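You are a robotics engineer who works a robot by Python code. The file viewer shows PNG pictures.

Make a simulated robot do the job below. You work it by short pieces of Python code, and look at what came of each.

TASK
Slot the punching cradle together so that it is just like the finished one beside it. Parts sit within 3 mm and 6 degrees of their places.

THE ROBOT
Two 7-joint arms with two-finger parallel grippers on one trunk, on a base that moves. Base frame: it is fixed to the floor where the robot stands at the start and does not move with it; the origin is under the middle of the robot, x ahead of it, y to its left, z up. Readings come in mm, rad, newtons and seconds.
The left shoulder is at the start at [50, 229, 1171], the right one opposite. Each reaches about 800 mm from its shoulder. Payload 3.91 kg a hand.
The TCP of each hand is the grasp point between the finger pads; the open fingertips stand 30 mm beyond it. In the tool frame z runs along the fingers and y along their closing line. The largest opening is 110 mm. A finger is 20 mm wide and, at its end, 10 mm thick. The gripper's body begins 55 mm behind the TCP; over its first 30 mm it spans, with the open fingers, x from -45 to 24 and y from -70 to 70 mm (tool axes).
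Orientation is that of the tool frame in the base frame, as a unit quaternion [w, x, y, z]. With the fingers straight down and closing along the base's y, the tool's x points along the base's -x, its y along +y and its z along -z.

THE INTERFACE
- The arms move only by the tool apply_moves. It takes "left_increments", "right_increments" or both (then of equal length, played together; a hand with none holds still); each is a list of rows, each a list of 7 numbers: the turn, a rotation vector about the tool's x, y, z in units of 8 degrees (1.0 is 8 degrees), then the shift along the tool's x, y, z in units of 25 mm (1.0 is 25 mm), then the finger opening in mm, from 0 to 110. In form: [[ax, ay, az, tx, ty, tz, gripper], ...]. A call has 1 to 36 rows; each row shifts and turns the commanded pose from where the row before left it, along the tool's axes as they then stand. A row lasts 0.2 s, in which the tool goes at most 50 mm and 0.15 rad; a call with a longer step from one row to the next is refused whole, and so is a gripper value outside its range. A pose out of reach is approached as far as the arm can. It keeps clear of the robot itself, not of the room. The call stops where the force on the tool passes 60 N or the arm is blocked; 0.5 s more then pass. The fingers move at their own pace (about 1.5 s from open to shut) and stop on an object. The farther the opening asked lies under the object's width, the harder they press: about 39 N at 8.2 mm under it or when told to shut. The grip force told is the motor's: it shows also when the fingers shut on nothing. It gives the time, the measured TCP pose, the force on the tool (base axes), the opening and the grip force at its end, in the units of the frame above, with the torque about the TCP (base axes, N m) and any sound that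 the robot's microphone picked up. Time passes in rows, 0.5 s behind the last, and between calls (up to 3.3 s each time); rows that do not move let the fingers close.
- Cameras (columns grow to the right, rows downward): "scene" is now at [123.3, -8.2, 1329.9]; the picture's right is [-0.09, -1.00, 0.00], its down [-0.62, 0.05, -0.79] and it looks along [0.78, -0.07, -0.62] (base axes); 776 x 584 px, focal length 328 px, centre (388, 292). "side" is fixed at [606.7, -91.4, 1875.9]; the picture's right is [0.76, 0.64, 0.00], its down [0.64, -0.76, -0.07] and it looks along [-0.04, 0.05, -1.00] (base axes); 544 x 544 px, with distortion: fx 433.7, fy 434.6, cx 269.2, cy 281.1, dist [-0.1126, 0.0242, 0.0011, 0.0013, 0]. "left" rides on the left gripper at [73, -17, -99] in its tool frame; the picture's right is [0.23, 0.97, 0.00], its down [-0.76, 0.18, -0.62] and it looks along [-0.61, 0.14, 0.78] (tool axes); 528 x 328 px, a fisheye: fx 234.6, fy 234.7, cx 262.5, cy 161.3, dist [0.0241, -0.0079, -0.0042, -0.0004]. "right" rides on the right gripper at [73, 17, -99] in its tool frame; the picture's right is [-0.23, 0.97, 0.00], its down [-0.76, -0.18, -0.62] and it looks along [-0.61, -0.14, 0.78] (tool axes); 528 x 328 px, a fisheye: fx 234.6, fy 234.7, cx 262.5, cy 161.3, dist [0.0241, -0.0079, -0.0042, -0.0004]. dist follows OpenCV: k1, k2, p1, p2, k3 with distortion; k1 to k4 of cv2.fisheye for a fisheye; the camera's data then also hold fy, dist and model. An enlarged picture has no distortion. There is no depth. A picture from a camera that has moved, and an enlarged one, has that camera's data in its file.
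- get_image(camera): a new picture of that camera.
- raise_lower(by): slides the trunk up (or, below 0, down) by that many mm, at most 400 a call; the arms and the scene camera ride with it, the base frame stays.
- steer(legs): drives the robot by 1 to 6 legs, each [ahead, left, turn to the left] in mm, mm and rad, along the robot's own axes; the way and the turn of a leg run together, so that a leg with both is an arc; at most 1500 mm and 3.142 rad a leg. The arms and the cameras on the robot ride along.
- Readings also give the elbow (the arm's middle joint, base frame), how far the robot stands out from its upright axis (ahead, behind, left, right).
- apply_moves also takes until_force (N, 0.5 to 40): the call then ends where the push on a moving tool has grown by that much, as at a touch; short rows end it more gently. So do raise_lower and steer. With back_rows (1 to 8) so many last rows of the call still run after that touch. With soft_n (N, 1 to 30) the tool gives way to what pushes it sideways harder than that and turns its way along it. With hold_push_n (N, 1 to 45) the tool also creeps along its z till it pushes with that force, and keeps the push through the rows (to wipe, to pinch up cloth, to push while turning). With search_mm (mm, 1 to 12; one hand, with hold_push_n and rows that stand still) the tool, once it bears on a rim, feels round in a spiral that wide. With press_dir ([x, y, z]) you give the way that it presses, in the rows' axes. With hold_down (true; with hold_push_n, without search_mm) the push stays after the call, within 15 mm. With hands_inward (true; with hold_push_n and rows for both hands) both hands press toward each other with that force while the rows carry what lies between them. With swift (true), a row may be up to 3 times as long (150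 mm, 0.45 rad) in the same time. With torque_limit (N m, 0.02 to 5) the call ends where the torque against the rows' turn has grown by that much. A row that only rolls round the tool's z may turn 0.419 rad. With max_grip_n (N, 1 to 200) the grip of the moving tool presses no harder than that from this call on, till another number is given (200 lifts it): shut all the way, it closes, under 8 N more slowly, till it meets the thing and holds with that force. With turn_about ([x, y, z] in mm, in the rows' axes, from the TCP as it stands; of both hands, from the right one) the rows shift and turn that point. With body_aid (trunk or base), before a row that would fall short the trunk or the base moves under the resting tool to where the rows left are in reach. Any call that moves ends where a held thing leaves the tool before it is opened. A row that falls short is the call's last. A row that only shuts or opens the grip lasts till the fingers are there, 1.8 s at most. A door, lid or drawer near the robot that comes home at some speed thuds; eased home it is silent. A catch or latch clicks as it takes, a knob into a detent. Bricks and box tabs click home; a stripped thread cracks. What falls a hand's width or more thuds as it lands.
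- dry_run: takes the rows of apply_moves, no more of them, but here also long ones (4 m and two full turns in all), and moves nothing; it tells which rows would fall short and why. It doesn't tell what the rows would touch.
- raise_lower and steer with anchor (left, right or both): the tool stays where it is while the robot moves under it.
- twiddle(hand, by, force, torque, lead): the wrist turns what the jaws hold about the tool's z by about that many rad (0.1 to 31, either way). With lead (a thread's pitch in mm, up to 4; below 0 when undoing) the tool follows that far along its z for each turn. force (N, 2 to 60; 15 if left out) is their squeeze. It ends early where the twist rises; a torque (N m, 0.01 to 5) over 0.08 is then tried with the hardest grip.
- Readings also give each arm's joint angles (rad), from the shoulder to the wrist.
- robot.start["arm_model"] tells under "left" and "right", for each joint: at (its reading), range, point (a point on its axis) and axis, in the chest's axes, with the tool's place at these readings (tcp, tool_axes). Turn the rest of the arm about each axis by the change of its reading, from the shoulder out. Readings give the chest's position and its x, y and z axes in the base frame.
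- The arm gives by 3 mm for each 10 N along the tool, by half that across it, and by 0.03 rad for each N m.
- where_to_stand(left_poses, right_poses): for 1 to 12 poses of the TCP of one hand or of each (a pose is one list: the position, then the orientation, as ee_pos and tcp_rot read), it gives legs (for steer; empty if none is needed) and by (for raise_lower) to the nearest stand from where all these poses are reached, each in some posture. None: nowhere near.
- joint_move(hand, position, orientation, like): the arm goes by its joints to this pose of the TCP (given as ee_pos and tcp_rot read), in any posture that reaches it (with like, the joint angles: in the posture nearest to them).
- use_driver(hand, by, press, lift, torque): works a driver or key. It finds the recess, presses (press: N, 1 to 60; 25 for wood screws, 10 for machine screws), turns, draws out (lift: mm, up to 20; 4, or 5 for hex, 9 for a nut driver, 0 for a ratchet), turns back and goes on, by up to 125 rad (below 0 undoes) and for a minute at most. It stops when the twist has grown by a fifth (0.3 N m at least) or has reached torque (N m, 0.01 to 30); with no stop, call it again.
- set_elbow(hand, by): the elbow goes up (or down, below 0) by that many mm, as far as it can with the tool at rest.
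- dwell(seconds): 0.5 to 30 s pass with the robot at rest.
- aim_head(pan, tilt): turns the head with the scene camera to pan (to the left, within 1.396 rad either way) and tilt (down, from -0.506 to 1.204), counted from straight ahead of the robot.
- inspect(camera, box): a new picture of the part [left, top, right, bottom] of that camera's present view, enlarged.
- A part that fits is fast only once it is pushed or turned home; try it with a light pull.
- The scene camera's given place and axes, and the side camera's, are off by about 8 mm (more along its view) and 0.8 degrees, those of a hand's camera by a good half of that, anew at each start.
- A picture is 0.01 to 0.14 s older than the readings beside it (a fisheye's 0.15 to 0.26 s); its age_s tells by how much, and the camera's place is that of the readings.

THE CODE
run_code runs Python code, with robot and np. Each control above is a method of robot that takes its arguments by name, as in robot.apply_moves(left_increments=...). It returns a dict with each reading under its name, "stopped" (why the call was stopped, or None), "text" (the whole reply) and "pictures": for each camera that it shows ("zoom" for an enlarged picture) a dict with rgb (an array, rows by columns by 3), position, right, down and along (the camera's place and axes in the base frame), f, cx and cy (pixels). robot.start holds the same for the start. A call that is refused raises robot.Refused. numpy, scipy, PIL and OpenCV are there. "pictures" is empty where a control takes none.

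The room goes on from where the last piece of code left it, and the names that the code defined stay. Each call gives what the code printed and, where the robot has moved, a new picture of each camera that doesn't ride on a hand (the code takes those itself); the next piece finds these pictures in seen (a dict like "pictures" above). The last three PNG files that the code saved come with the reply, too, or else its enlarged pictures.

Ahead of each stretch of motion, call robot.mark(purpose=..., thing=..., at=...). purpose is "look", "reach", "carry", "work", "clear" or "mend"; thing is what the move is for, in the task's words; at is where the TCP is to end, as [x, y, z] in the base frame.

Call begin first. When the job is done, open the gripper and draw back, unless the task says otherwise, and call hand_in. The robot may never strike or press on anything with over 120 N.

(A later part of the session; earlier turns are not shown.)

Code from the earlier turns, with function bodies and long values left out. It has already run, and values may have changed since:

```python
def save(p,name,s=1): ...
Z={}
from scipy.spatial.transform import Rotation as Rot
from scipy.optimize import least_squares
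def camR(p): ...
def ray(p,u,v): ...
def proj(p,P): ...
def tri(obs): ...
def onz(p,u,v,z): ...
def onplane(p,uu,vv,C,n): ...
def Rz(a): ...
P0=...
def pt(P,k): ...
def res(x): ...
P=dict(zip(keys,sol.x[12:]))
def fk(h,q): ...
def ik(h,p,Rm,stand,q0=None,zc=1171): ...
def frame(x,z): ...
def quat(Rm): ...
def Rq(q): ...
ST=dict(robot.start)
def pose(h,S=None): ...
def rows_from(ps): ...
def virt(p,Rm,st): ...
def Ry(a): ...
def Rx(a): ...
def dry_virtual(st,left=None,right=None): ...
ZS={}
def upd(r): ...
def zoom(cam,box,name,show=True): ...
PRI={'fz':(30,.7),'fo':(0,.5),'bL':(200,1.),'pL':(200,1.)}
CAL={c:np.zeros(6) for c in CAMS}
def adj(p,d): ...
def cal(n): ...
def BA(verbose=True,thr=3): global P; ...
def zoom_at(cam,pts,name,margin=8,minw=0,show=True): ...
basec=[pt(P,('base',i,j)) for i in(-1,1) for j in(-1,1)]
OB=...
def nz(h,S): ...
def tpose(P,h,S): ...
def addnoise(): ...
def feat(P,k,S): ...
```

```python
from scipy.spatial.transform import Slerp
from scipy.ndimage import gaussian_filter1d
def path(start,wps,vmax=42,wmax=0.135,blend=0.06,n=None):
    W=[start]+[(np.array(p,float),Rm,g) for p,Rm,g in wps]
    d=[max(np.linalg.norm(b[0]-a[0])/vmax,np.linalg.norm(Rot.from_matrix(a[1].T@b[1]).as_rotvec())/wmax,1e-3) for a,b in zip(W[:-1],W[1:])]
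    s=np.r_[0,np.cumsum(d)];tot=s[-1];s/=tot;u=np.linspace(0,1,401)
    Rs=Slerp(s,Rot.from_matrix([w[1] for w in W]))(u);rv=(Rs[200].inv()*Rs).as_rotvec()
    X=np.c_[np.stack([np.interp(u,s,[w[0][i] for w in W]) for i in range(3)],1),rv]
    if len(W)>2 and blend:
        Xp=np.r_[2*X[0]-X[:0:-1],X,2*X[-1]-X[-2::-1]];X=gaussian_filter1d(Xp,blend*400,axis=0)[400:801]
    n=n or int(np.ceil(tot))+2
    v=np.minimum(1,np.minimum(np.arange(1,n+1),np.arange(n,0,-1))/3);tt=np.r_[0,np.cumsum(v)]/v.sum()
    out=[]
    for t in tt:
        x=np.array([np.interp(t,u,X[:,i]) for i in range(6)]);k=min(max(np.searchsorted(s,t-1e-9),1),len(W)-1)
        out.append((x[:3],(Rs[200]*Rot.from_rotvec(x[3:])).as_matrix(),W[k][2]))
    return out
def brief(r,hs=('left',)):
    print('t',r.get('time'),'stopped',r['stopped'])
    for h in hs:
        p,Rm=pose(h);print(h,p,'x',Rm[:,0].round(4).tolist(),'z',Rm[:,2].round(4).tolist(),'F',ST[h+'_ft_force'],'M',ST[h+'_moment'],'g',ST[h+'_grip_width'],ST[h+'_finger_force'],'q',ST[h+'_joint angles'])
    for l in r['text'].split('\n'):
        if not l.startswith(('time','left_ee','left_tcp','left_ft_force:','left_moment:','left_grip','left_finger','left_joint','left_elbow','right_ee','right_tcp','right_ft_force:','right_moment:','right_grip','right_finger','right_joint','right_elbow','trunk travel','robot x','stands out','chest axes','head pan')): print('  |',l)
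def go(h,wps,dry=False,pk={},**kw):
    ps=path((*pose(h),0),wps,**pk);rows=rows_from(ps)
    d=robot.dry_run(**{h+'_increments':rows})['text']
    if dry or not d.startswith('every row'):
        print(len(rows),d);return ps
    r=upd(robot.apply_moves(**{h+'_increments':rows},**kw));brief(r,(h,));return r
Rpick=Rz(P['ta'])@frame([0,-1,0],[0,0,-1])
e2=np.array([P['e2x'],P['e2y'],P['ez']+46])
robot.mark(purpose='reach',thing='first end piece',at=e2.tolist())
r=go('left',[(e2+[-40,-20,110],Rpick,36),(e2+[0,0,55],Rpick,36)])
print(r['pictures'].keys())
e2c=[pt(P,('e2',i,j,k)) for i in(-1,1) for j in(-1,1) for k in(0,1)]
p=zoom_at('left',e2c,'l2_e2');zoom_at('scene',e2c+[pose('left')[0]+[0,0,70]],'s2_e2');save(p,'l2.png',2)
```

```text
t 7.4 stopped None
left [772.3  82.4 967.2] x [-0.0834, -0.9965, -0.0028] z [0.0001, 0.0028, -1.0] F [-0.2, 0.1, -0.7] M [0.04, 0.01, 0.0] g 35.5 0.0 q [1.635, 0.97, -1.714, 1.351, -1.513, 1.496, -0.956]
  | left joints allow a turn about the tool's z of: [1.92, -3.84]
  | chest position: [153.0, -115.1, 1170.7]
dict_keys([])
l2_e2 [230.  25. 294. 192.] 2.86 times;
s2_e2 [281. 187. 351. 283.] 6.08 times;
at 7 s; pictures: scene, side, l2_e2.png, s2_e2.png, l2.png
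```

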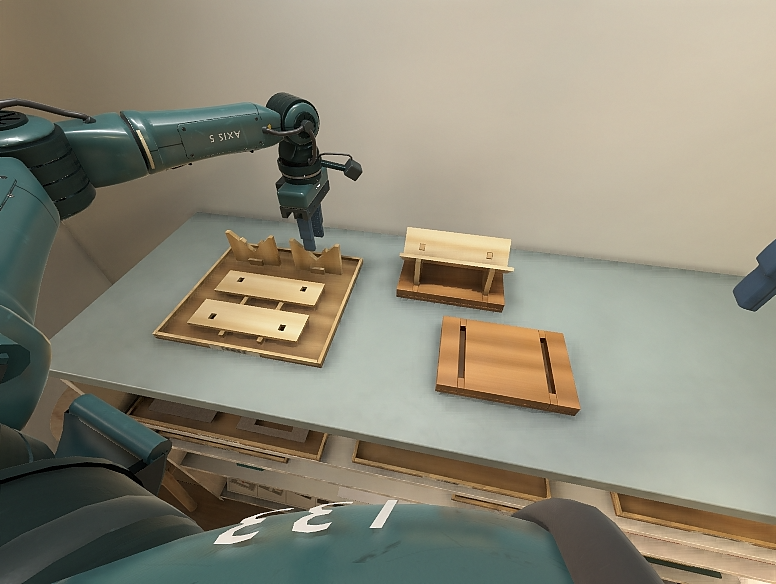

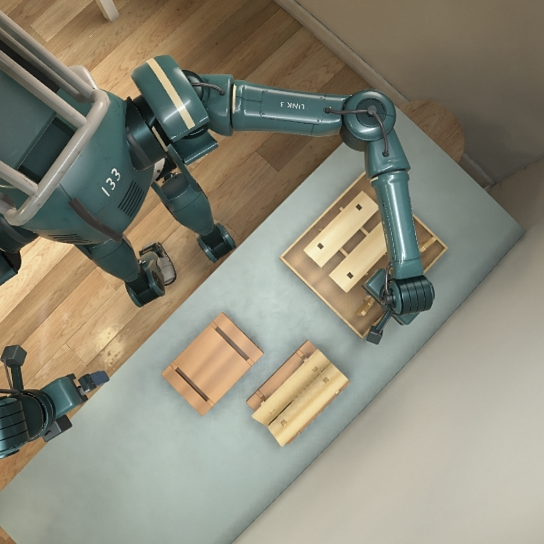

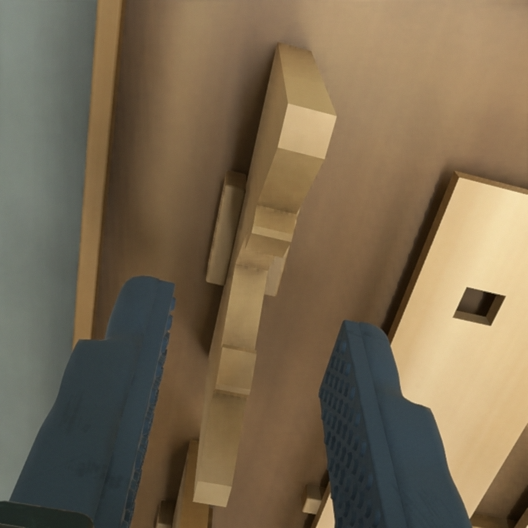

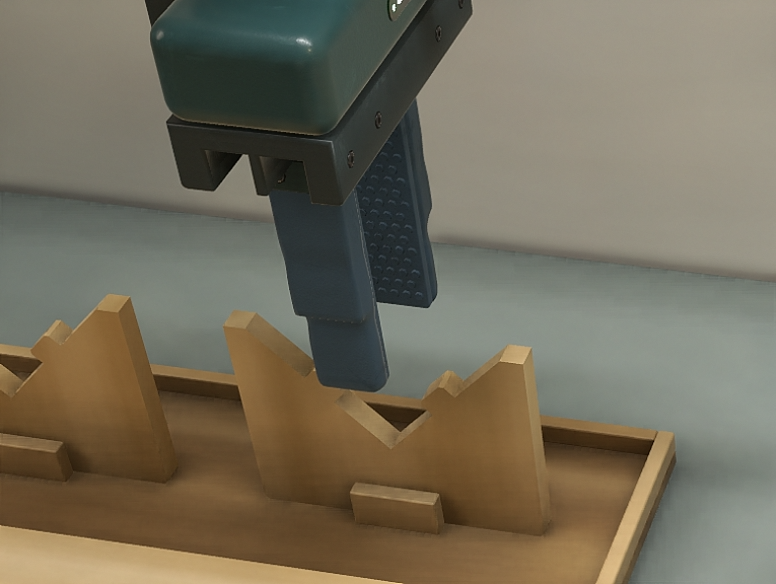

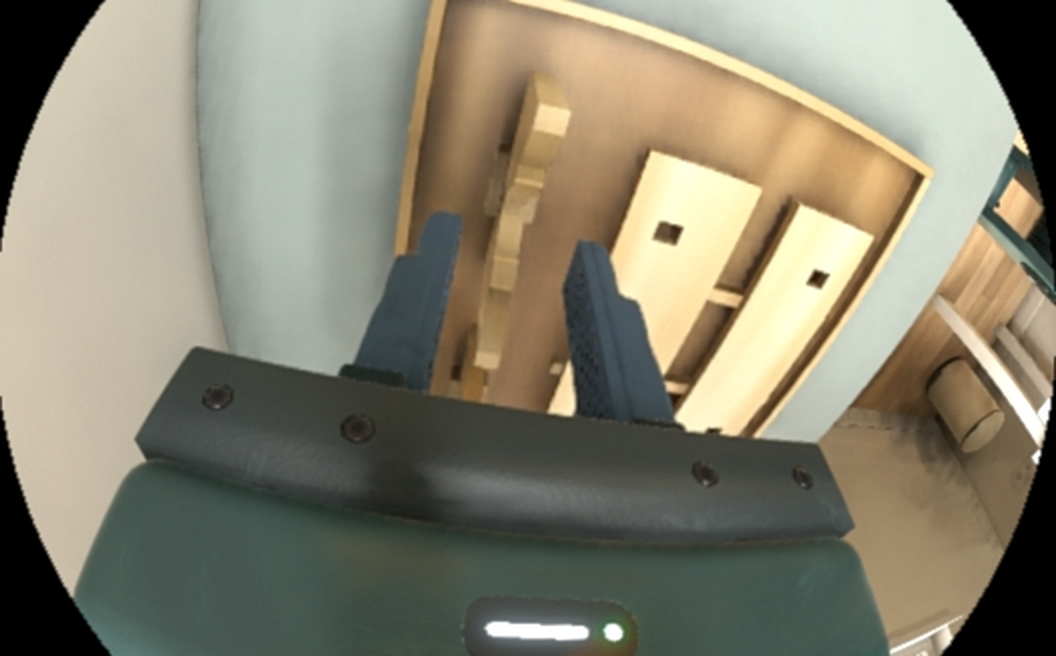

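```python
def add(n,lst):
    global OB
    OB=[o for o in OB if o[0]!=n]+[(n,k,u,v) for k,u,v in lst]
    addnoise()
    print(n,[ (proj(cal(n),feat(P0,k,ZS[n][1]))[0]-[u,v]).round(1).tolist() for k,u,v in lst])
add('l2_e2',[(('e2',1,-1,1),288,104),(('e2',-1,-1,1),336,116),(('e2',1,1,1),193,502),(('e2',-1,1,1),227,506),(('e2',1,-1,0),277,42),(('e2',-1,-1,0),312,50),(('p2',1,-1,0),459,177),
(('h2',-1,1,-1),467,287),(('h2',-1,-1,-1),506,295),(('h2',-1,1,1),453,318),(('h2',-1,-1,1),491,325),(('tip','left',-1,1),175,283),(('tip','left',1,1),343,321),(('tip','left',1,-1),319,394)])
add('s2_e2',[(('e2',-1,1,1),222,325),(('e2',1,1,1),233,310),(('e2',-1,-1,1),526,364),(('e2',1,-1,1),533,347),(('e2',-1,1,0),263,497),(('e2',-1,-1,0),543,536),(('e1',-1,-1,1),120,311),(('e1',1,-1,1),131,296),
(('scr','left',2,1),351,159),(('scr','left',1,1),378,120),(('scr','left',-1,1),438,33),(('tip','left',-1,1),425,308)])
BA()
n='l2_e2';h,S=ZS[n];p,Rm=pose(h,S);print(n,Rm.T@(Z[n]['position']-p),np.degrees(Rot.from_matrix(Rm.T@camR(Z[n])).as_rotvec()))
nx=Rz(P['ta'])[:,0];C=pt(P,('e2',-1,0,0));print('block top',onplane(cal('s2_e2'),440,493,C,nx)-C)
C=pt(P,('slot',1,1,0));print('slot depth',onplane(cal('s1_base'),165,145,C,nx)-C,onplane(cal('s1_base'),558,204,C,nx)-C)
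```

```text
l2_e2 [[2.3, -6.6], [3.0, -5.7], [1.4, -3.4], [0.5, -1.9], [3.0, -6.2], [1.2, -5.0], [3.9, -3.8], [2.7, -3.4], [3.1, -2.3], [2.6, -4.1], [3.0, -2.5], [-0.0, -5.5], [-0.4, -7.4], [-1.0, -9.2]]
s2_e2 [[0.7, 0.7], [1.0, -0.4], [-3.3, 0.1], [-1.7, 0.3], [2.7, -0.3], [1.1, -0.4], [-2.2, 1.4], [-0.9, 0.5], [1.2, 3.6], [1.3, 3.4], [1.7, 3.0], [4.7, 0.7]]
scene [-0.79  0.54  3.99  0.03 -0.18 -0.66] [0.36 0.53 0.53 0.04 0.04 0.04]
side [ 3.69  1.03  1.44  0.14 -0.04  0.25] [1.41 1.65 0.9  0.1  0.08 0.05]
left [ 2.7   0.67 -3.16  0.21  0.42 -0.08] [0.28 0.45 0.61 0.08 0.05 0.07]
right [ 0.87  2.6  13.3  -0.08 -0.06 -0.32] [0.36 0.48 0.62 0.06 0.05 0.06]
bx=585.43(0.4) by=-264.35(0.3) ba=-4.62(0.1) bz=883.08(0.7) bL=199.51(0.3) bW=135.49(0.3) sy=65.00(0.1) sw=9.74(0.2) sl=101.40(0.2) mx=775.94(0.4) my=-187.68(0.3) ma=-5.24(0.1) e1x=783.01(0.3) e1y=219.95(0.3) e2x=771.65(0.2) e2y=84.59(0.2) ta=-4.74(0.1) ez=865.97(0.8) eW=99.99(0.1) eH=71.84(0.2) eT=9.02(0.1) p1x=615.61(0.2) p1y=166.65(0.2) p2x=697.79(0.3) p2y=159.08(0.2) pz=880.30(0.7) pL=199.95(0.2) pW=57.76(0.2) pT=5.96(0.2) hx=6.93(0.1) hy=65.05(0.1) hw=13.02(0.1) hl=10.52(0.1) p1a=-4.73(0.1) p2a=-4.83(0.1) vz=900.00(0.9) s0=7.97(0.3) fw=19.14(0.2) fo=0.72(0.1) fz=30.06(0.6) scx=23.22(0.2) scz=-63.88(0.6) sc1=25.17(0.1) sc2=45.86(0.1) nr0_0=0.07(0.3) nr0_1=-0.01(0.3) nr0_2=-0.82(0.4) nr0_3=-0.06(0.1) nr0_4=0.03(0.1) nr0_5=0.07(0.1) nl0_0=-1.32(0.2) nl0_1=0.15(0.2) nl0_2=-0.71(0.4) nl0_3=0.03(0.1) nl0_4=-0.01(0.1) nl0_5=0.04(0.1) nl32_0=-0.07(0.3) nl32_1=-0.13(0.2) nl32_2=0.15(0.4) nl32_3=-0.04(0.1) nl32_4=0.04(0.1) nl32_5=-0.05(0.1) nr32_0=0.33(0.4) nr32_1=0.64(0.4) nr32_2=0.25(0.5) nr32_3=0.02(0.1) nr32_4=-0.01(0.1) nr32_5=-0.01(0.1) nl74_0=-0.45(0.2) nl74_1=0.78(0.3) nl74_2=0.61(0.5) nl74_3=0.01(0.1) nl74_4=0.07(0.1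) nl74_5=0.01(0.1)
rms 0.7617908577696996
('s2_e2', ('e2', -1, -1, 1), 526, 364) [-3.28 -0.03]
('s2_e2', ('tip', 'left', -1, 1), 425, 308) [ 3.37 -1.04]
l2_e2 [ 71.12 -17.4  -98.4 ] [-32.67 -25.55  73.77]
block top [ -1.23 -14.78  12.82]
slot depth [  0.25   3.02 -13.8 ] [ -11.2  -135.    -12.77]
at 7 s; pictures: none, as the robot has not moved
```

```python
def mount(h):
    s=-1 if h=='left' else 1
    al=np.array([-0.6067,-0.1412*s,0.7823]);al/=np.linalg.norm(al);rt=np.array([-0.2267*s,0.974,0]);rt-=al*(rt@al);rt/=np.linalg.norm(rt)
    return np.array([73.05,17.0*s,-98.8]),np.stack([rt,np.cross(al,rt),al],1)
def from_cam(h,pic):
    t,Rc=mount(h);U,_,Vt=np.linalg.svd(camR(pic));Rm=U@Vt@Rc.T;return np.array(pic['position'])-Rm@t,Rm
CP={}
for n,(c,S) in ZS.items():
    if c in('left','right'): CP[(c,S['time'])]=from_cam(c,Z[n])
def rawpose(h,S=None):
    S=S or ST; return np.array(S[h+'_ee_pos'],float),Rq(S[h+'_tcp_rot'])
def pose(h,S=None):
    S=S or ST;k=(h,S['time'])
    if k not in CP:
        if S['time']!=ST['time']: return rawpose(h,S)
        CP[k]=from_cam(h,robot.get_image(camera=h)['pictures'][h])
    return CP[k][0].copy(),CP[k][1].copy()
for k in list(P0):
    if k[:2] in('nl','nr'): del P0[k];del PRI[k]
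def addnoise(): pass
for n in['l0_base','l1_base','l2_e2','r0_base','r1_base']:
    h,S=ZS[n];a=pose(h,S);b=rawpose(h,S);print(n,a[0],a[0]-b[0],np.degrees(Rot.from_matrix(a[1].T@b[1]).as_rotvec()))
BA()
```

```text
l0_base [ 317.23  156.05 1082.62] [ 0.13 -0.15 -1.68] [ 0.05 -0.05  0.02]
l1_base [ 502.63  -65.6  1083.22] [ 0.63 -0.3  -0.08] [ 0.03  0.01 -0.07]
l2_e2 [772.27  84.2  966.81] [-0.03  1.8  -0.39] [ 0.25 -0.06  0.12]
r0_base [ 370.95 -188.2  1175.7 ] [ 0.15  0.2  -1.  ] [ 0.02  0.   -0.03]
r1_base [ 446.64 -409.67 1176.68] [0.24 0.83 0.88] [ 0.06  0.07 -0.15]
scene [ 0.33  0.03  5.42  0.   -0.32 -0.69] [0.22 0.48 0.45 0.03 0.03 0.03]
side [ 6.34  2.87  2.89  0.23 -0.13  0.13] [1.25 1.74 0.79 0.1  0.08 0.04]
left [ 1.82  1.24 -1.78  0.31  0.57 -0.14] [0.14 0.42 0.55 0.08 0.05 0.06]
right [ 1.23  2.57 13.63 -0.15 -0.02 -0.28] [0.18 0.39 0.53 0.05 0.04 0.06]
bx=586.74(0.3) by=-263.88(0.2) ba=-4.53(0.1) bz=882.39(0.7) bL=199.35(0.3) bW=135.41(0.3) sy=64.97(0.1) sw=9.73(0.2) sl=101.38(0.2) mx=777.07(0.3) my=-186.67(0.3) ma=-5.11(0.1) e1x=783.17(0.2) e1y=220.47(0.3) e2x=772.07(0.1) e2y=85.28(0.2) ta=-4.64(0.1) ez=865.70(0.7) eW=99.82(0.1) eH=71.79(0.2) eT=9.03(0.1) p1x=616.05(0.2) p1y=166.91(0.2) p2x=698.17(0.2) p2y=159.56(0.2) pz=879.99(0.6) pL=199.72(0.2) pW=57.68(0.2) pT=5.99(0.2) hx=6.92(0.1) hy=64.99(0.1) hw=13.00(0.1) hl=10.50(0.1) p1a=-4.61(0.1) p2a=-4.73(0.1) vz=899.40(0.8) s0=7.93(0.3) fw=19.04(0.2) fo=0.70(0.1) fz=29.87(0.6) scx=23.21(0.2) scz=-63.93(0.6) sc1=25.24(0.1) sc2=45.90(0.1)
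rms 0.9820409141761507
('s_e2', ('e2', -1, -1, 1), 634, 177) [-3.39 -1.49]
('s_rf', ('scr', 'right', -1, 1), 611, 143) [ 4.22 -0.23]
('s_rf', ('scr', 'right', -2, 1), 705, 140) [4.48 0.68]
('s_rf', ('tip', 'right', -1, 1), 513, 464) [3.52 1.75]
('s_rf', ('tip', 'right', -1, -1), 471, 426) [ 3.45 -0.04]
('s_lf', ('tip', 'left', 1, 1), 133, 509) [ 1.65 -3.41]
('s2_e2', ('e2', -1, -1, 1), 526, 364) [-4.28 -0.53]
at 7 s; pictures: none, as the robot has not moved
```

```python
Rpick=Rz(-4.7)@frame([0,-1,0],[0,0,-1])
e2=np.array([771.9,85.0,913.0])
r=go('left',[(e2,Rpick,26)],pk=dict(vmax=18))
def grip(h,g,**kw):
    r=upd(robot.apply_moves(**{h+'_increments':[[0,0,0,0,0,0,g]]},**kw));brief(r,(h,));return r
if r['stopped'] is None: grip('left',0)
p=zoom_at('left',e2c,'l3_e2');zoom_at('scene',e2c+[pose('left')[0]+[0,0,70]],'s3_e2');save(p,'l3.png',2)
```

```text
t 9.5 stopped None
left [772.11  84.63 912.21] x [-0.0816, -0.9967, -0.0028] z [0.006, 0.0024, -1.0] F [-0.5, 0.6, 0.3] M [0.01, -0.04, 0.01] g 25.5 0.0 q [1.532, 0.965, -1.731, 1.339, -1.552, 1.375, -0.958]
  | left joints allow a turn about the tool's z of: [1.92, -3.84]
  | chest position: [153.1, -115.1, 1170.7]
t 10.3 stopped None
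left [772.11  84.6  912.19] x [-0.0819, -0.9966, -0.0025] z [0.0058, 0.002, -1.0] F [-0.2, 0.1, 0.0] M [0.0, 0.03, 0.01] g 8.1 38.6 q [1.532, 0.965, -1.731, 1.339, -1.552, 1.375, -0.958]
  | left_mean force: [0.17, -0.1, -0.1]
  | right_mean force: [-0.13, -0.04, -0.21]
  | left joints allow a turn about the tool's z of: [1.92, -3.84]
  | chest position: [153.1, -115.1, 1170.7]
l3_e2 [223.  36. 311. 254.] 2.21 times;
s3_e2 [281. 214. 351. 283.] 8.46 times;
at 10 s; pictures: scene, side, l3_e2.png, s3_e2.png, l3.png
```

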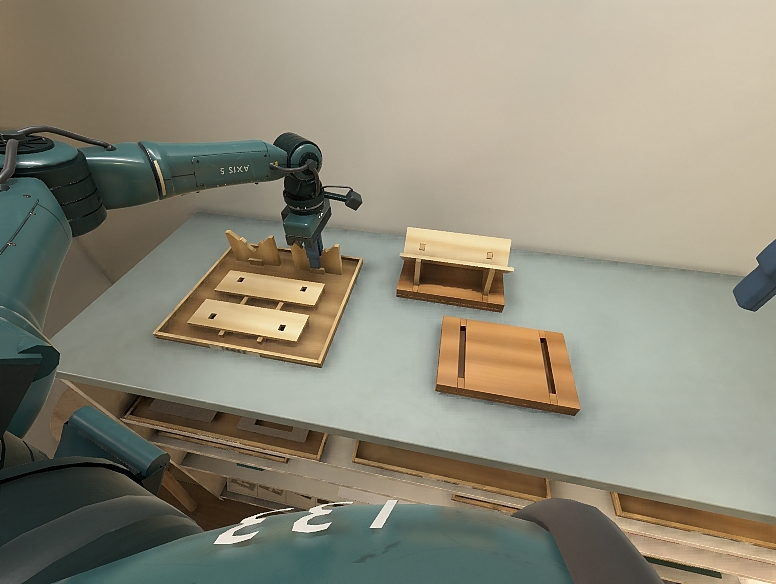

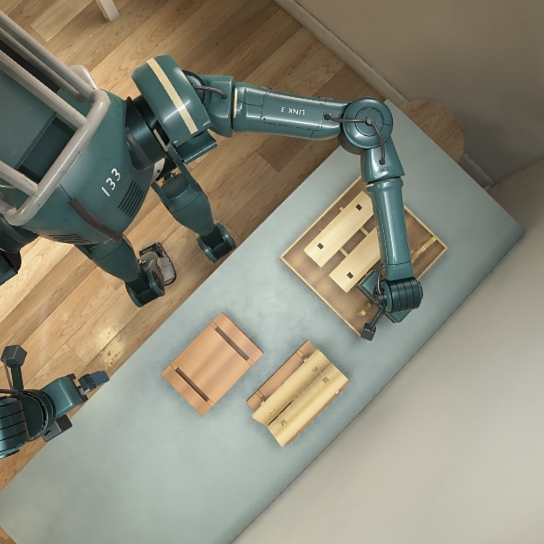

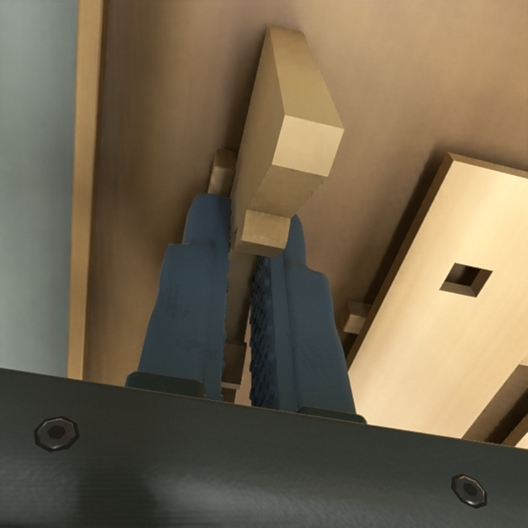

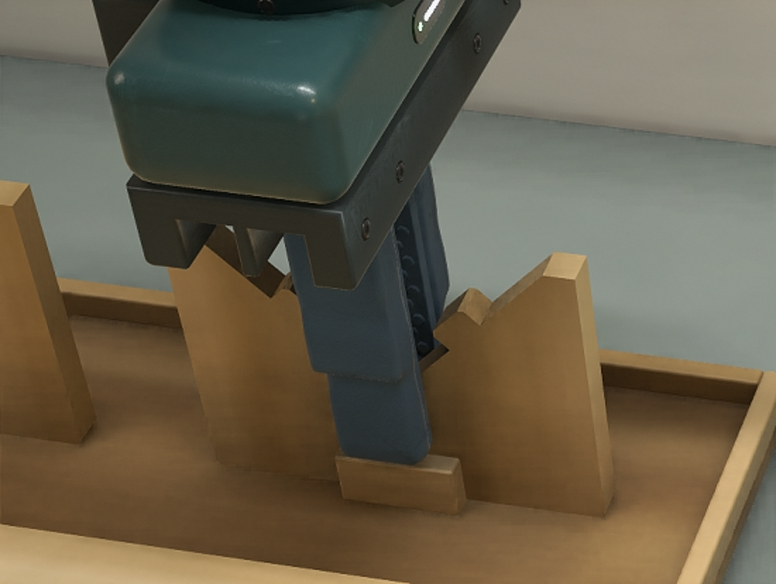

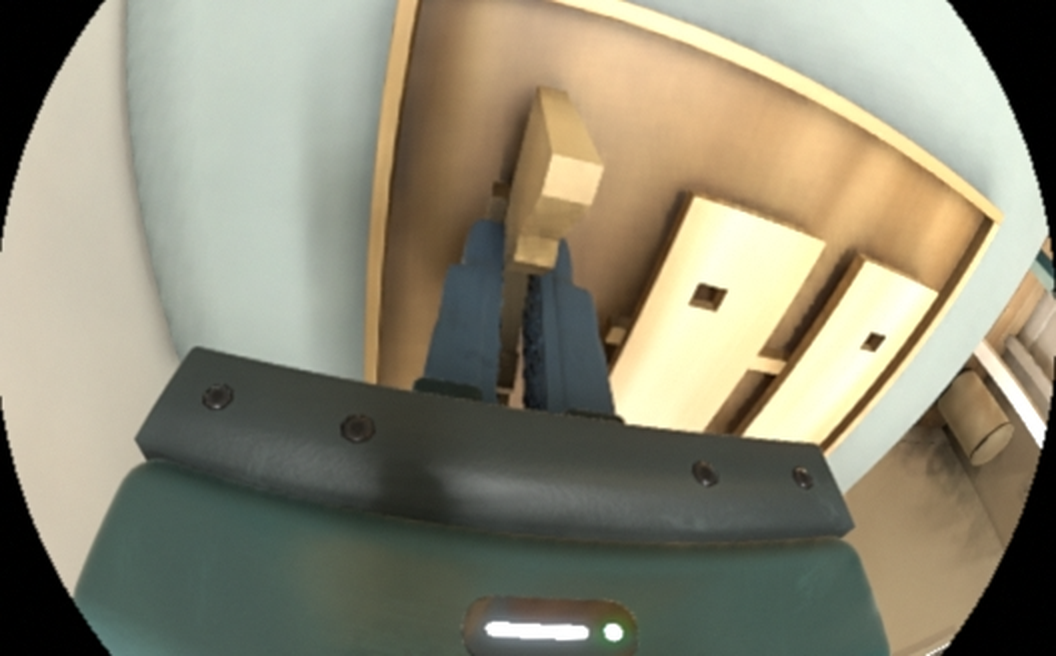

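```python
def slotc(s): return np.array([P['bx'],P['by'],P['bz']])+Rz(P['ba'])@[0,s*65,0]
RslotF=Rz(-4.6)@frame([1,0,0],[0,0,-1]);Rmid=Rz(-50)@frame([1,0,0],[0,0,-1])
tg=slotc(-1)+[-0.5,-0.2,46.5]
robot.mark(purpose='carry',thing='first end piece',at=(tg-[0,0,13]).tolist())
p0=pose('left')[0]
r=go('left',[(p0+[0,0,60],Rpick,0),([640,-40,985],Rmid,0),(tg+[5,40,35],RslotF,0),(tg+[0,0,20],RslotF,0),(tg+[0,0,5],RslotF,0)],pk=dict(vmax=32,blend=0.03))
pts=[tg+[i*58,j*12,k] for i in(-1,1) for j in(-1,1) for k in(-50,30)]
p=zoom_at('left',[tg+[50,0,-45]],'l4',minw=90);zoom_at('scene',pts,'s4');zoom_at('right',pts,'r4');
```

```text
t 14.9 stopped None
left [ 580.21 -326.73  937.38] x [0.9966, -0.082, -0.0034] z [-0.004, -0.0069, -1.0] F [-0.2, 0.3, -1.4] M [-0.02, 0.01, -0.03] g 8.1 38.7 q [1.569, 0.002, -1.71, 1.257, -1.525, 1.429, 1.489]
  | left joints allow a turn about the tool's z of: [4.363, -1.571]
  | chest position: [153.1, -115.1, 1170.5]
l4 [227.   0. 317.  87.] 4.49 times;
s4 [524. 294. 598. 409.] 5.08 times;
r4 [313.  46. 380. 144.] 4.42 times;
at 15 s; pictures: scene, side, l4.png, s4.png, r4.png
```

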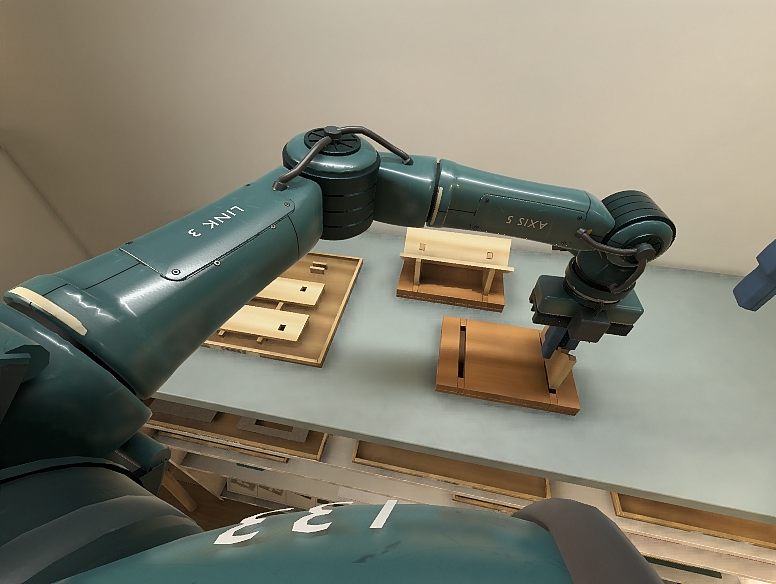

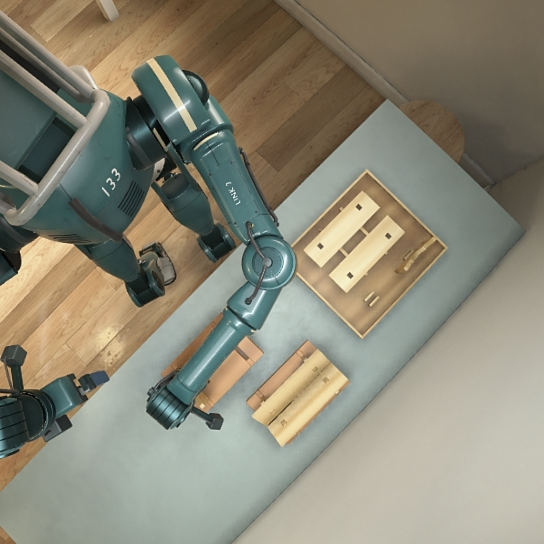

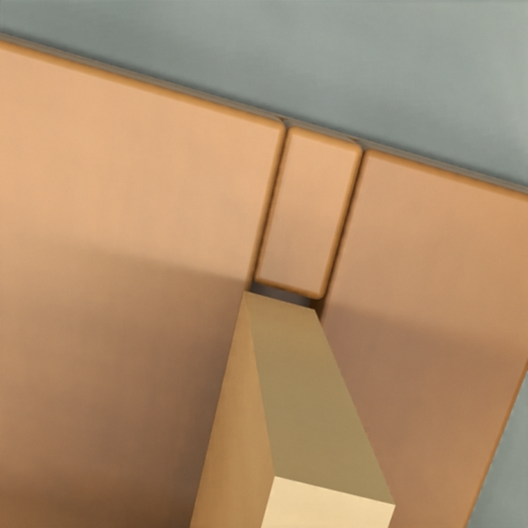

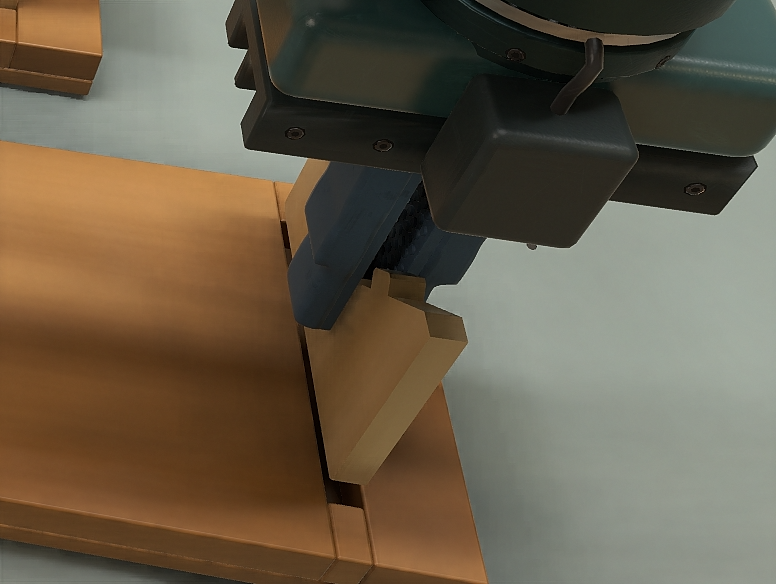

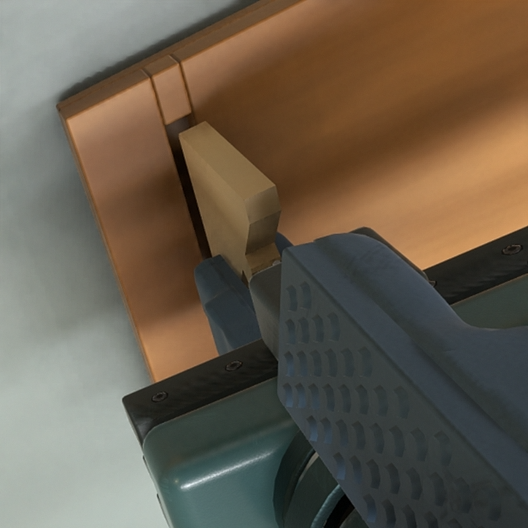

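```python
def comp(a,b): return a[0]+a[1]@b[0],a[1]@b[1]
def inv(a): return -a[1].T@a[0],a[1].T
c1=(np.array([771.66,84.03,967.06]),Rz(-4.81)@frame([0,-1,0],[0,0,-1]))
c2=comp(c1,comp(inv(CP[('left',7.4)]),(e2,Rpick)));c3=comp(c2,comp(inv(CP[('left',10.3)]),(tg+[0,0,5],RslotF)))
for c,m in((c1,CP[('left',7.4)]),(c2,CP[('left',10.3)]),(c3,pose('left'))): print(c[0],m[0]-c[0],np.degrees(Rot.from_matrix(m[1]@c[1].T).as_rotvec()))
def fitpose(obs,refs,init,sig=(3,3,3,1,1,1)):
    # obs: {pic:[(local point,u,v)]}; refs: {pic:[(world point,u,v)]} give each picture a small shift
    cs={n:cal(n) for n in obs};off={}
    for n in obs:
        e=np.array([proj(cs[n],X)[0]-[u,v] for X,u,v in refs.get(n,[])]).reshape(-1,2);off[n]=e.mean(0) if len(e) else np.zeros(2);print(n,'ref err',e.round(1).tolist())
    def mk(x): return init[0]+x[:3],Rot.from_rotvec(np.radians(x[3:])).as_matrix()@init[1]
    def f(x):
        p,Rm=mk(x);return np.r_[np.concatenate([proj(cs[n],p+Rm@np.array(X,float))[0]-off[n]-[u,v] for n in obs for X,u,v in obs[n]])/1.2,x/np.array(sig)]
    s=least_squares(f,np.zeros(6),loss='soft_l1');print('delta',s.x,'sd',np.sqrt(np.diag(np.linalg.inv(s.jac.T@s.jac))),'\nres',(s.fun[:-6]*1.2).round(1).tolist());return mk(s.x)
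def rel(a,b): c=comp(inv(b),a);return c[0],np.degrees(Rot.from_matrix(c[1]).as_rotvec())
inhand=comp(inv(CP[('left',10.3)]),(np.array([P['e2x'],P['e2y'],P['ez']]),Rz(P['ta']-90)))
init=comp(pose('left'),inhand);slot=(slotc(-1),Rz(P['ba']));print('predicted',rel(init,slot))
sp=lambda *k:pt(P,('slot',)+k)
E=fitpose({'l4':[([50,4.5,1],245,292),([50,-4.5,1],315,310),([50,4.5,72],274,476),([50,-4.5,72],394,506)],
's4':[([-50,4.5,72],430,337),([-50,-4.5,72],468,342),([-50,4.5,1],330,479),([-50,-4.5,1],366,484)],
'r4':[([-50,-4.5,1],178,135),([-50,4.5,1],206,121),([-50,-4.5,72],245,201),([-50,4.5,72],276,185)]},
{'l4':[(sp(-1,1,1),253,281),(sp(-1,1,-1),325,302)],'s4':[(sp(-1,-1,1),328,502),(sp(-1,-1,-1),364,508),(sp(-1,1,1),280,220)],'r4':[(sp(-1,-1,-1),164,125),(sp(-1,-1,1),193,113)]},init)
print('measured',rel(E,slot))
```

```text
[771.66  84.03 967.06] [ 0.61  0.17 -0.25] [0.12 0.24 0.15]
[771.52  84.71 913.25] [ 0.6  -0.11 -1.06] [ 0.24 -0.09  0.15]
[ 579.44 -328.16  936.99] [0.76 1.43 0.38] [-0.15  0.14  0.05]
predicted (array([-2.28,  1.14,  8.5 ]), array([-0.74,  0.06, -0.12]))
l4 ref err [[-0.5, -9.8], [-0.8, -11.4]]
s4 ref err [[-0.3, -0.0], [-0.2, 0.2], [0.8, 0.2]]
r4 ref err [[0.3, 0.1], [-0.9, -1.6]]
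delta [ 3.14  0.6  -0.11  0.2  -0.14  0.03] sd [0.11 0.11 0.19 0.1  0.08 0.08] 
res [-0.2, -0.9, 0.1, 0.2, -0.9, -0.0, 1.2, 0.1, -0.4, -1.0, -0.1, -0.2, 2.1, 0.5, 0.1, 1.2, 1.4, -1.1, -0.3, 0.1, -0.7, -1.1, 0.1, 0.3]
measured (array([0.8 , 1.98, 8.39]), array([-0.52, -0.06, -0.09]))
at 15 s; pictures: none, as the robot has not moved
```

```python
def rmove(h,ps,**kw):
    rows=rows_from([(*pose(h),0)]+ps);r=upd(robot.apply_moves(**{h+'_increments':rows},**kw));brief(r,(h,));return r
def tool_for(h,E,goal): return comp(goal,comp(inv(E),pose(h)))
up=lambda a,z:(a[0]+a[1]@[0,0,z],a[1])
G=lambda z:(*tool_for('left',E,up(slot,z)),0)
z0=pose('left')[0][2]-8.39
r=rmove('left',[G(6),G(3),G(1),G(-1),G(-3),G(-6),G(-9),G(-11),G(-13),G(-14.5),G(-16)],until_force=8)
print('depth',z0-pose('left')[0][2])
p=zoom_at('left',[tg+[50,0,-45]],'l5',minw=90);zoom_at('scene',pts,'s5');
```

```text
t 18.0 stopped stopped in row 11 (left hand): the force on the tool changed by as much as was asked; the commanded pose now lies on the row's line, as far along as the tool got
left [ 579.28 -329.79  916.86] x [0.9966, -0.0822, -0.0023] z [-0.0022, 0.0005, -1.0] F [-0.6, -0.8, 0.6] M [0.0, -0.05, 0.05] g 8.1 39.1 q [1.536, -0.017, -1.735, 1.229, -1.548, 1.405, 1.484]
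  | left joints allow a turn about the tool's z of: [4.363, -1.571]
  | chest position: [153.0, -115.1, 1170.5]
  | stopped in row 11 (left hand): the force on the tool changed by as much as was asked; the commanded pose now lies on the row's line, as far along as the tool got
depth 12.125166104721757
l5 [224.   0. 314.  90.] 4.38 times;
s5 [524. 294. 597. 409.] 5.08 times;
at 18 s; pictures: scene, side, l5.png, s5.png
```

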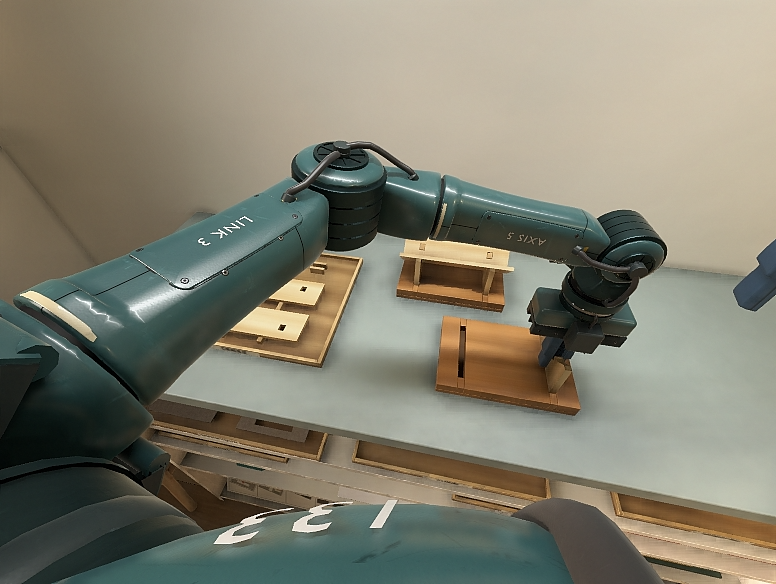

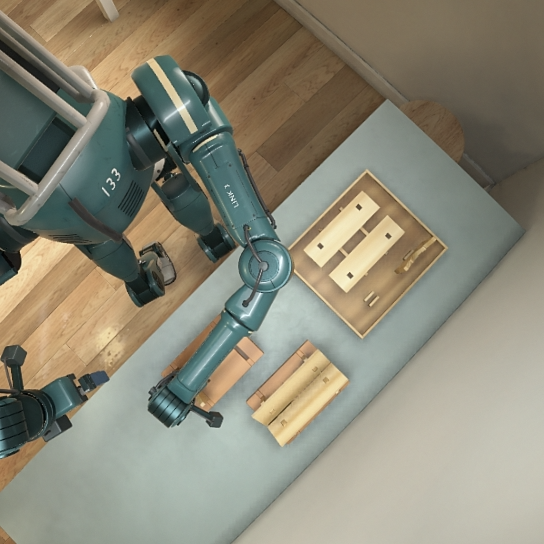

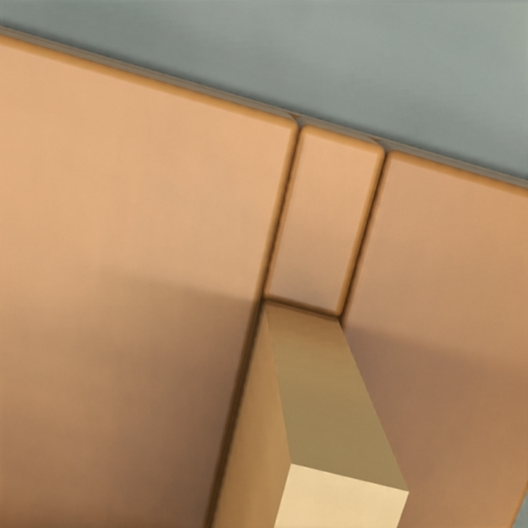

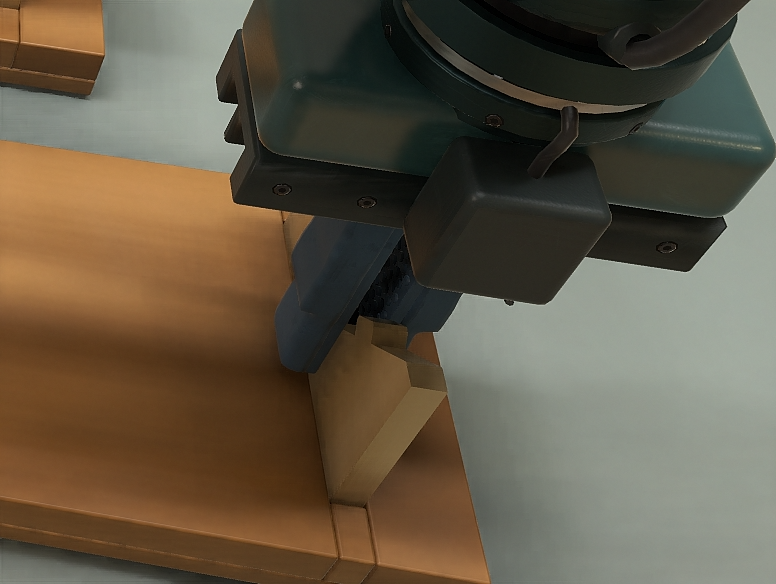

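```python
robot.mark(purpose='work',thing='first end piece',at=pose('left')[0].tolist())
r=upd(robot.apply_moves(left_increments=[[0,0,0,0,0,0,0]]*4,hold_push_n=18));brief(r);print('depth',z0-pose('left')[0][2])
r=upd(robot.apply_moves(left_increments=[[0,0,0,0,0,-0.03,0]]*2+[[0]*7]*2,until_force=3));brief(r);print('depth',z0-pose('left')[0][2])
zoom('left',[224,0,314,90],'l6');zoom('scene',[524,294,597,409],'s6');
```

```text
t 19.0 stopped None
left [ 579.2  -329.97  916.65] x [0.9967, -0.0809, -0.0013] z [-0.0011, 0.0027, -1.0] F [0.2, 1.9, 18.3] M [0.1, 0.09, -0.03] g 8.1 39.0 q [1.532, -0.023, -1.735, 1.218, -1.548, 1.408, 1.48]
  | left_mean force: [1.19, 0.91, 13.75]
  | right_mean force: [-0.05, 0.02, -0.03]
  | left joints allow a turn about the tool's z of: [4.363, -1.396]
  | chest position: [150.7, -113.9, 1171.5]
depth 12.33377541628613
t 19.9 stopped stopped in row 2 (left hand): the force on the tool changed by as much as was asked; the commanded pose now lies on the row's line, as far along as the tool got
left [ 580.24 -328.84  916.42] x [0.9967, -0.0811, -0.0001] z [0.0003, 0.0048, -1.0] F [-1.4, 0.6, 0.1] M [0.01, -0.04, 0.05] g 8.1 39.0 q [1.536, -0.021, -1.735, 1.223, -1.546, 1.41, 1.484]
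  | left joints allow a turn about the tool's z of: [4.363, -1.571]
  | chest position: [153.5, -114.7, 1170.3]
  | stopped in row 2 (left hand): the force on the tool changed by as much as was asked; the commanded pose now lies on the row's line, as far along as the tool got
depth 12.563571921912967
at 20 s; pictures: scene, side, l6.png, s6.png
```

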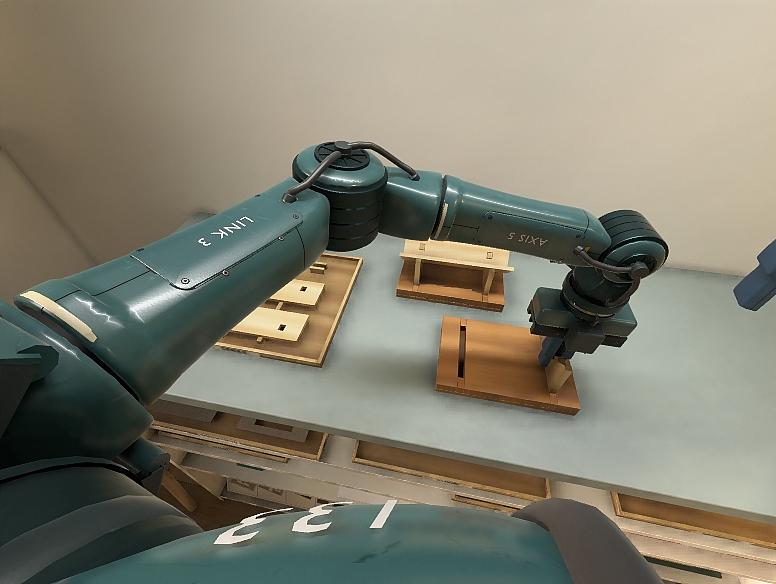

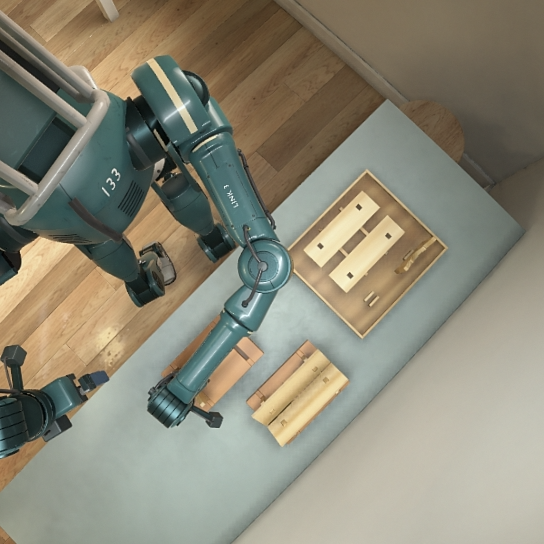

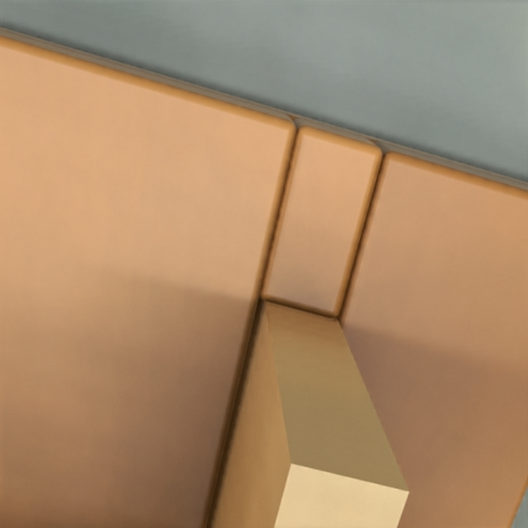

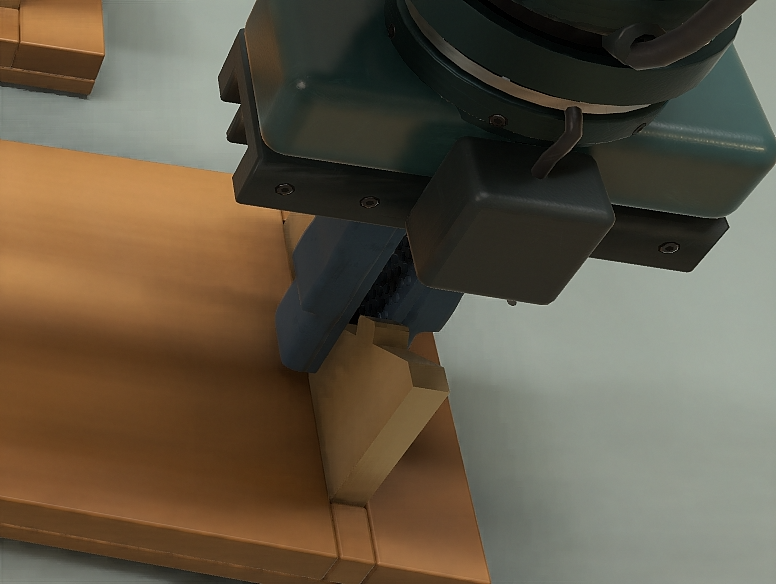

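```python
r=upd(robot.apply_moves(left_increments=[[0,0,0,0,0,-0.03,0]]*2+[[0]*7]*2));brief(r);print('depth',z0-pose('left')[0][2])
zoom('scene',[524,294,597,409],'s7');
```

```text
t 21.4 stopped None
left [ 579.25 -330.45  917.55] x [0.9967, -0.0811, -0.0021] z [-0.0016, 0.0067, -1.0] F [-0.4, 1.1, -0.3] M [0.0, 0.01, 0.03] g 8.1 39.1 q [1.538, -0.023, -1.735, 1.223, -1.545, 1.412, 1.484]
  | left_mean force: [0.22, -0.23, -0.39]
  | right_mean force: [0.16, -0.14, -0.22]
  | left joints allow a turn about the tool's z of: [4.363, -1.571]
  | chest position: [153.7, -114.7, 1170.4]
depth 11.440211779092806
at 21 s; pictures: scene, side, s7.png
```

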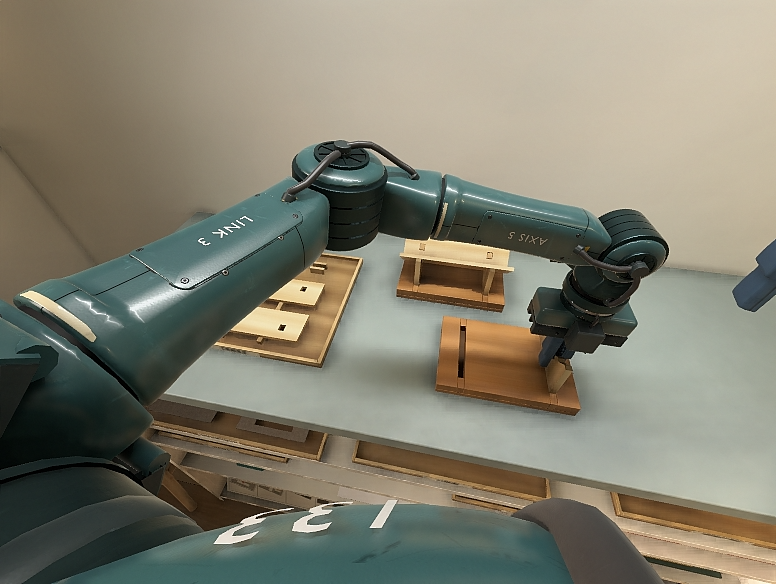

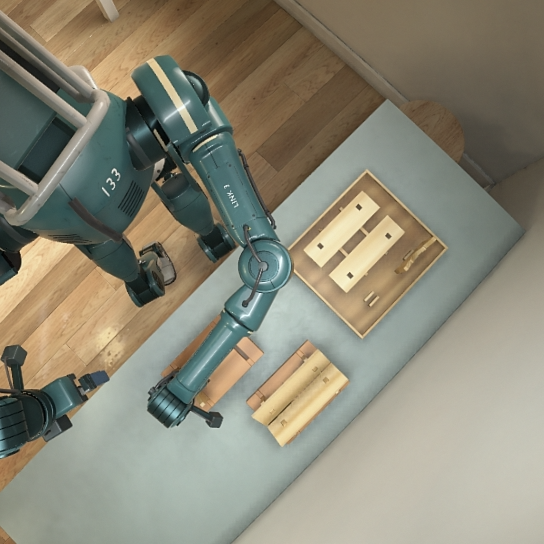

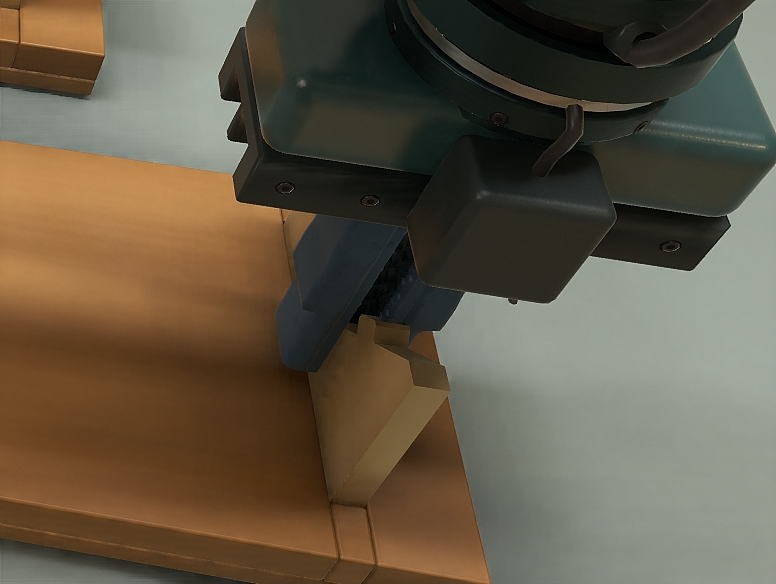

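```python
RC={'left':c3[1]@CP[('left',14.9)][1].T@slot[1]@E[1].T@CP[('left',14.9)][1],'right':pose('right')[1]}
print(np.degrees(Rot.from_matrix(pose('left')[1]@RC['left'].T).as_rotvec()))
def play(rows,**kw):
    r=upd(robot.apply_moves(**{h+'_increments':v for h,v in rows.items()},**kw))
    import re
    m=re.search(r'row (\d+)',r['stopped'] or '');k=int(m.group(1)) if m else None
    for h,v in rows.items():
        for row in v[:k]: RC[h]=RC[h]@Rot.from_rotvec(np.radians(np.array(row[:3])*8)).as_matrix()
    brief(r,tuple(rows));return r
def plan(h,wps,**pk): return rows_from(path((pose(h)[0],RC[h],0),wps,**pk))
def go(h,wps,dry=False,pk={},**kw):
    rows=plan(h,wps,**pk);d=robot.dry_run(**{h+'_increments':rows})['text']
    if dry or not d.startswith('every row'):
        print(len(rows),d);return {'stopped':'dry'}
    return play({h:rows},**kw)
def rmove(h,ps,**kw): return play({h:rows_from([(*pose(h),0)]+ps)},**kw)
r=play({'left':[[0,0,0,0,0,0.04,0]]*4},until_force=4);print('depth',z0-pose('left')[0][2])
p0=pose('left')[0]
robot.mark(purpose='clear',thing='first end piece',at=(p0+[0,0,80]).tolist())
grip('left',30)
e1=np.array([783.1,220.2,912.6])
robot.mark(purpose='reach',thing='second end piece',at=e1.tolist())
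r=go('left',[(p0+[0,0,95],RslotF,30),([660,-60,1025],Rmid,30),(e1+[-10,-20,100],Rpick,30),(e1+[0,0,50],Rpick,30)],pk=dict(vmax=38,blend=0.035))
e1c=[pt(P,('e1',i,j,k)) for i in(-1,1) for j in(-1,1) for k in(0,1)]
zoom_at('left',e1c,'l8');zoom_at('scene',e1c+[pose('left')[0]+[0,0,70]],'s8');zoom('scene',[425,295,600,424],'s8_base');
```

```text
[ 0.1  -0.02  0.  ]
t 22.8 stopped stopped in row 4 (left hand): the force on the tool changed by as much as was asked; the commanded pose now lies on the row's line, as far along as the tool got
left [ 578.58 -328.77  916.65] x [0.9967, -0.0814, -0.0016] z [-0.0013, 0.0043, -1.0] F [-0.2, 1.0, 0.6] M [0.01, -0.03, -0.02] g 8.1 38.7 q [1.536, -0.021, -1.735, 1.223, -1.546, 1.41, 1.484]
  | left joints allow a turn about the tool's z of: [4.363, -1.571]
  | chest position: [153.6, -114.8, 1170.4]
  | stopped in row 4 (left hand): the force on the tool changed by as much as was asked; the commanded pose now lies on the row's line, as far along as the tool got
depth 12.336480242909602
t 23.3 stopped None
left [ 578.48 -328.79  916.65] x [0.9967, -0.0813, -0.0016] z [-0.0013, 0.0042, -1.0] F [0.2, -0.5, 0.0] M [-0.01, -0.02, -0.02] g 30.2 0.1 q [1.536, -0.021, -1.735, 1.225, -1.548, 1.41, 1.485]
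  | left_mean force: [-0.24, 0.18, 0.19]
  | right_mean force: [0.23, 0.25, -0.14]
  | left joints allow a turn about the tool's z of: [4.363, -1.571]
  | chest position: [153.7, -114.8, 1170.4]
t 28.0 stopped None
left [783.93 218.4  961.47] x [-0.0777, -0.997, -0.0026] z [0.0011, 0.0025, -1.0] F [-0.4, -1.0, 0.7] M [-0.01, -0.01, 0.0] g 30.2 0.0 q [1.555, 1.157, -1.611, 1.194, -1.56, 1.517, -1.292]
  | left joints allow a turn about the tool's z of: [1.571, -4.189]
  | chest position: [153.6, -114.8, 1170.7]
l8 [229.  29. 296. 199.] 2.83 times;
s8 [217. 182. 290. 274.] 6.35 times;
at 28 s; pictures: scene, side, l8.png, s8.png, s8_base.png
```

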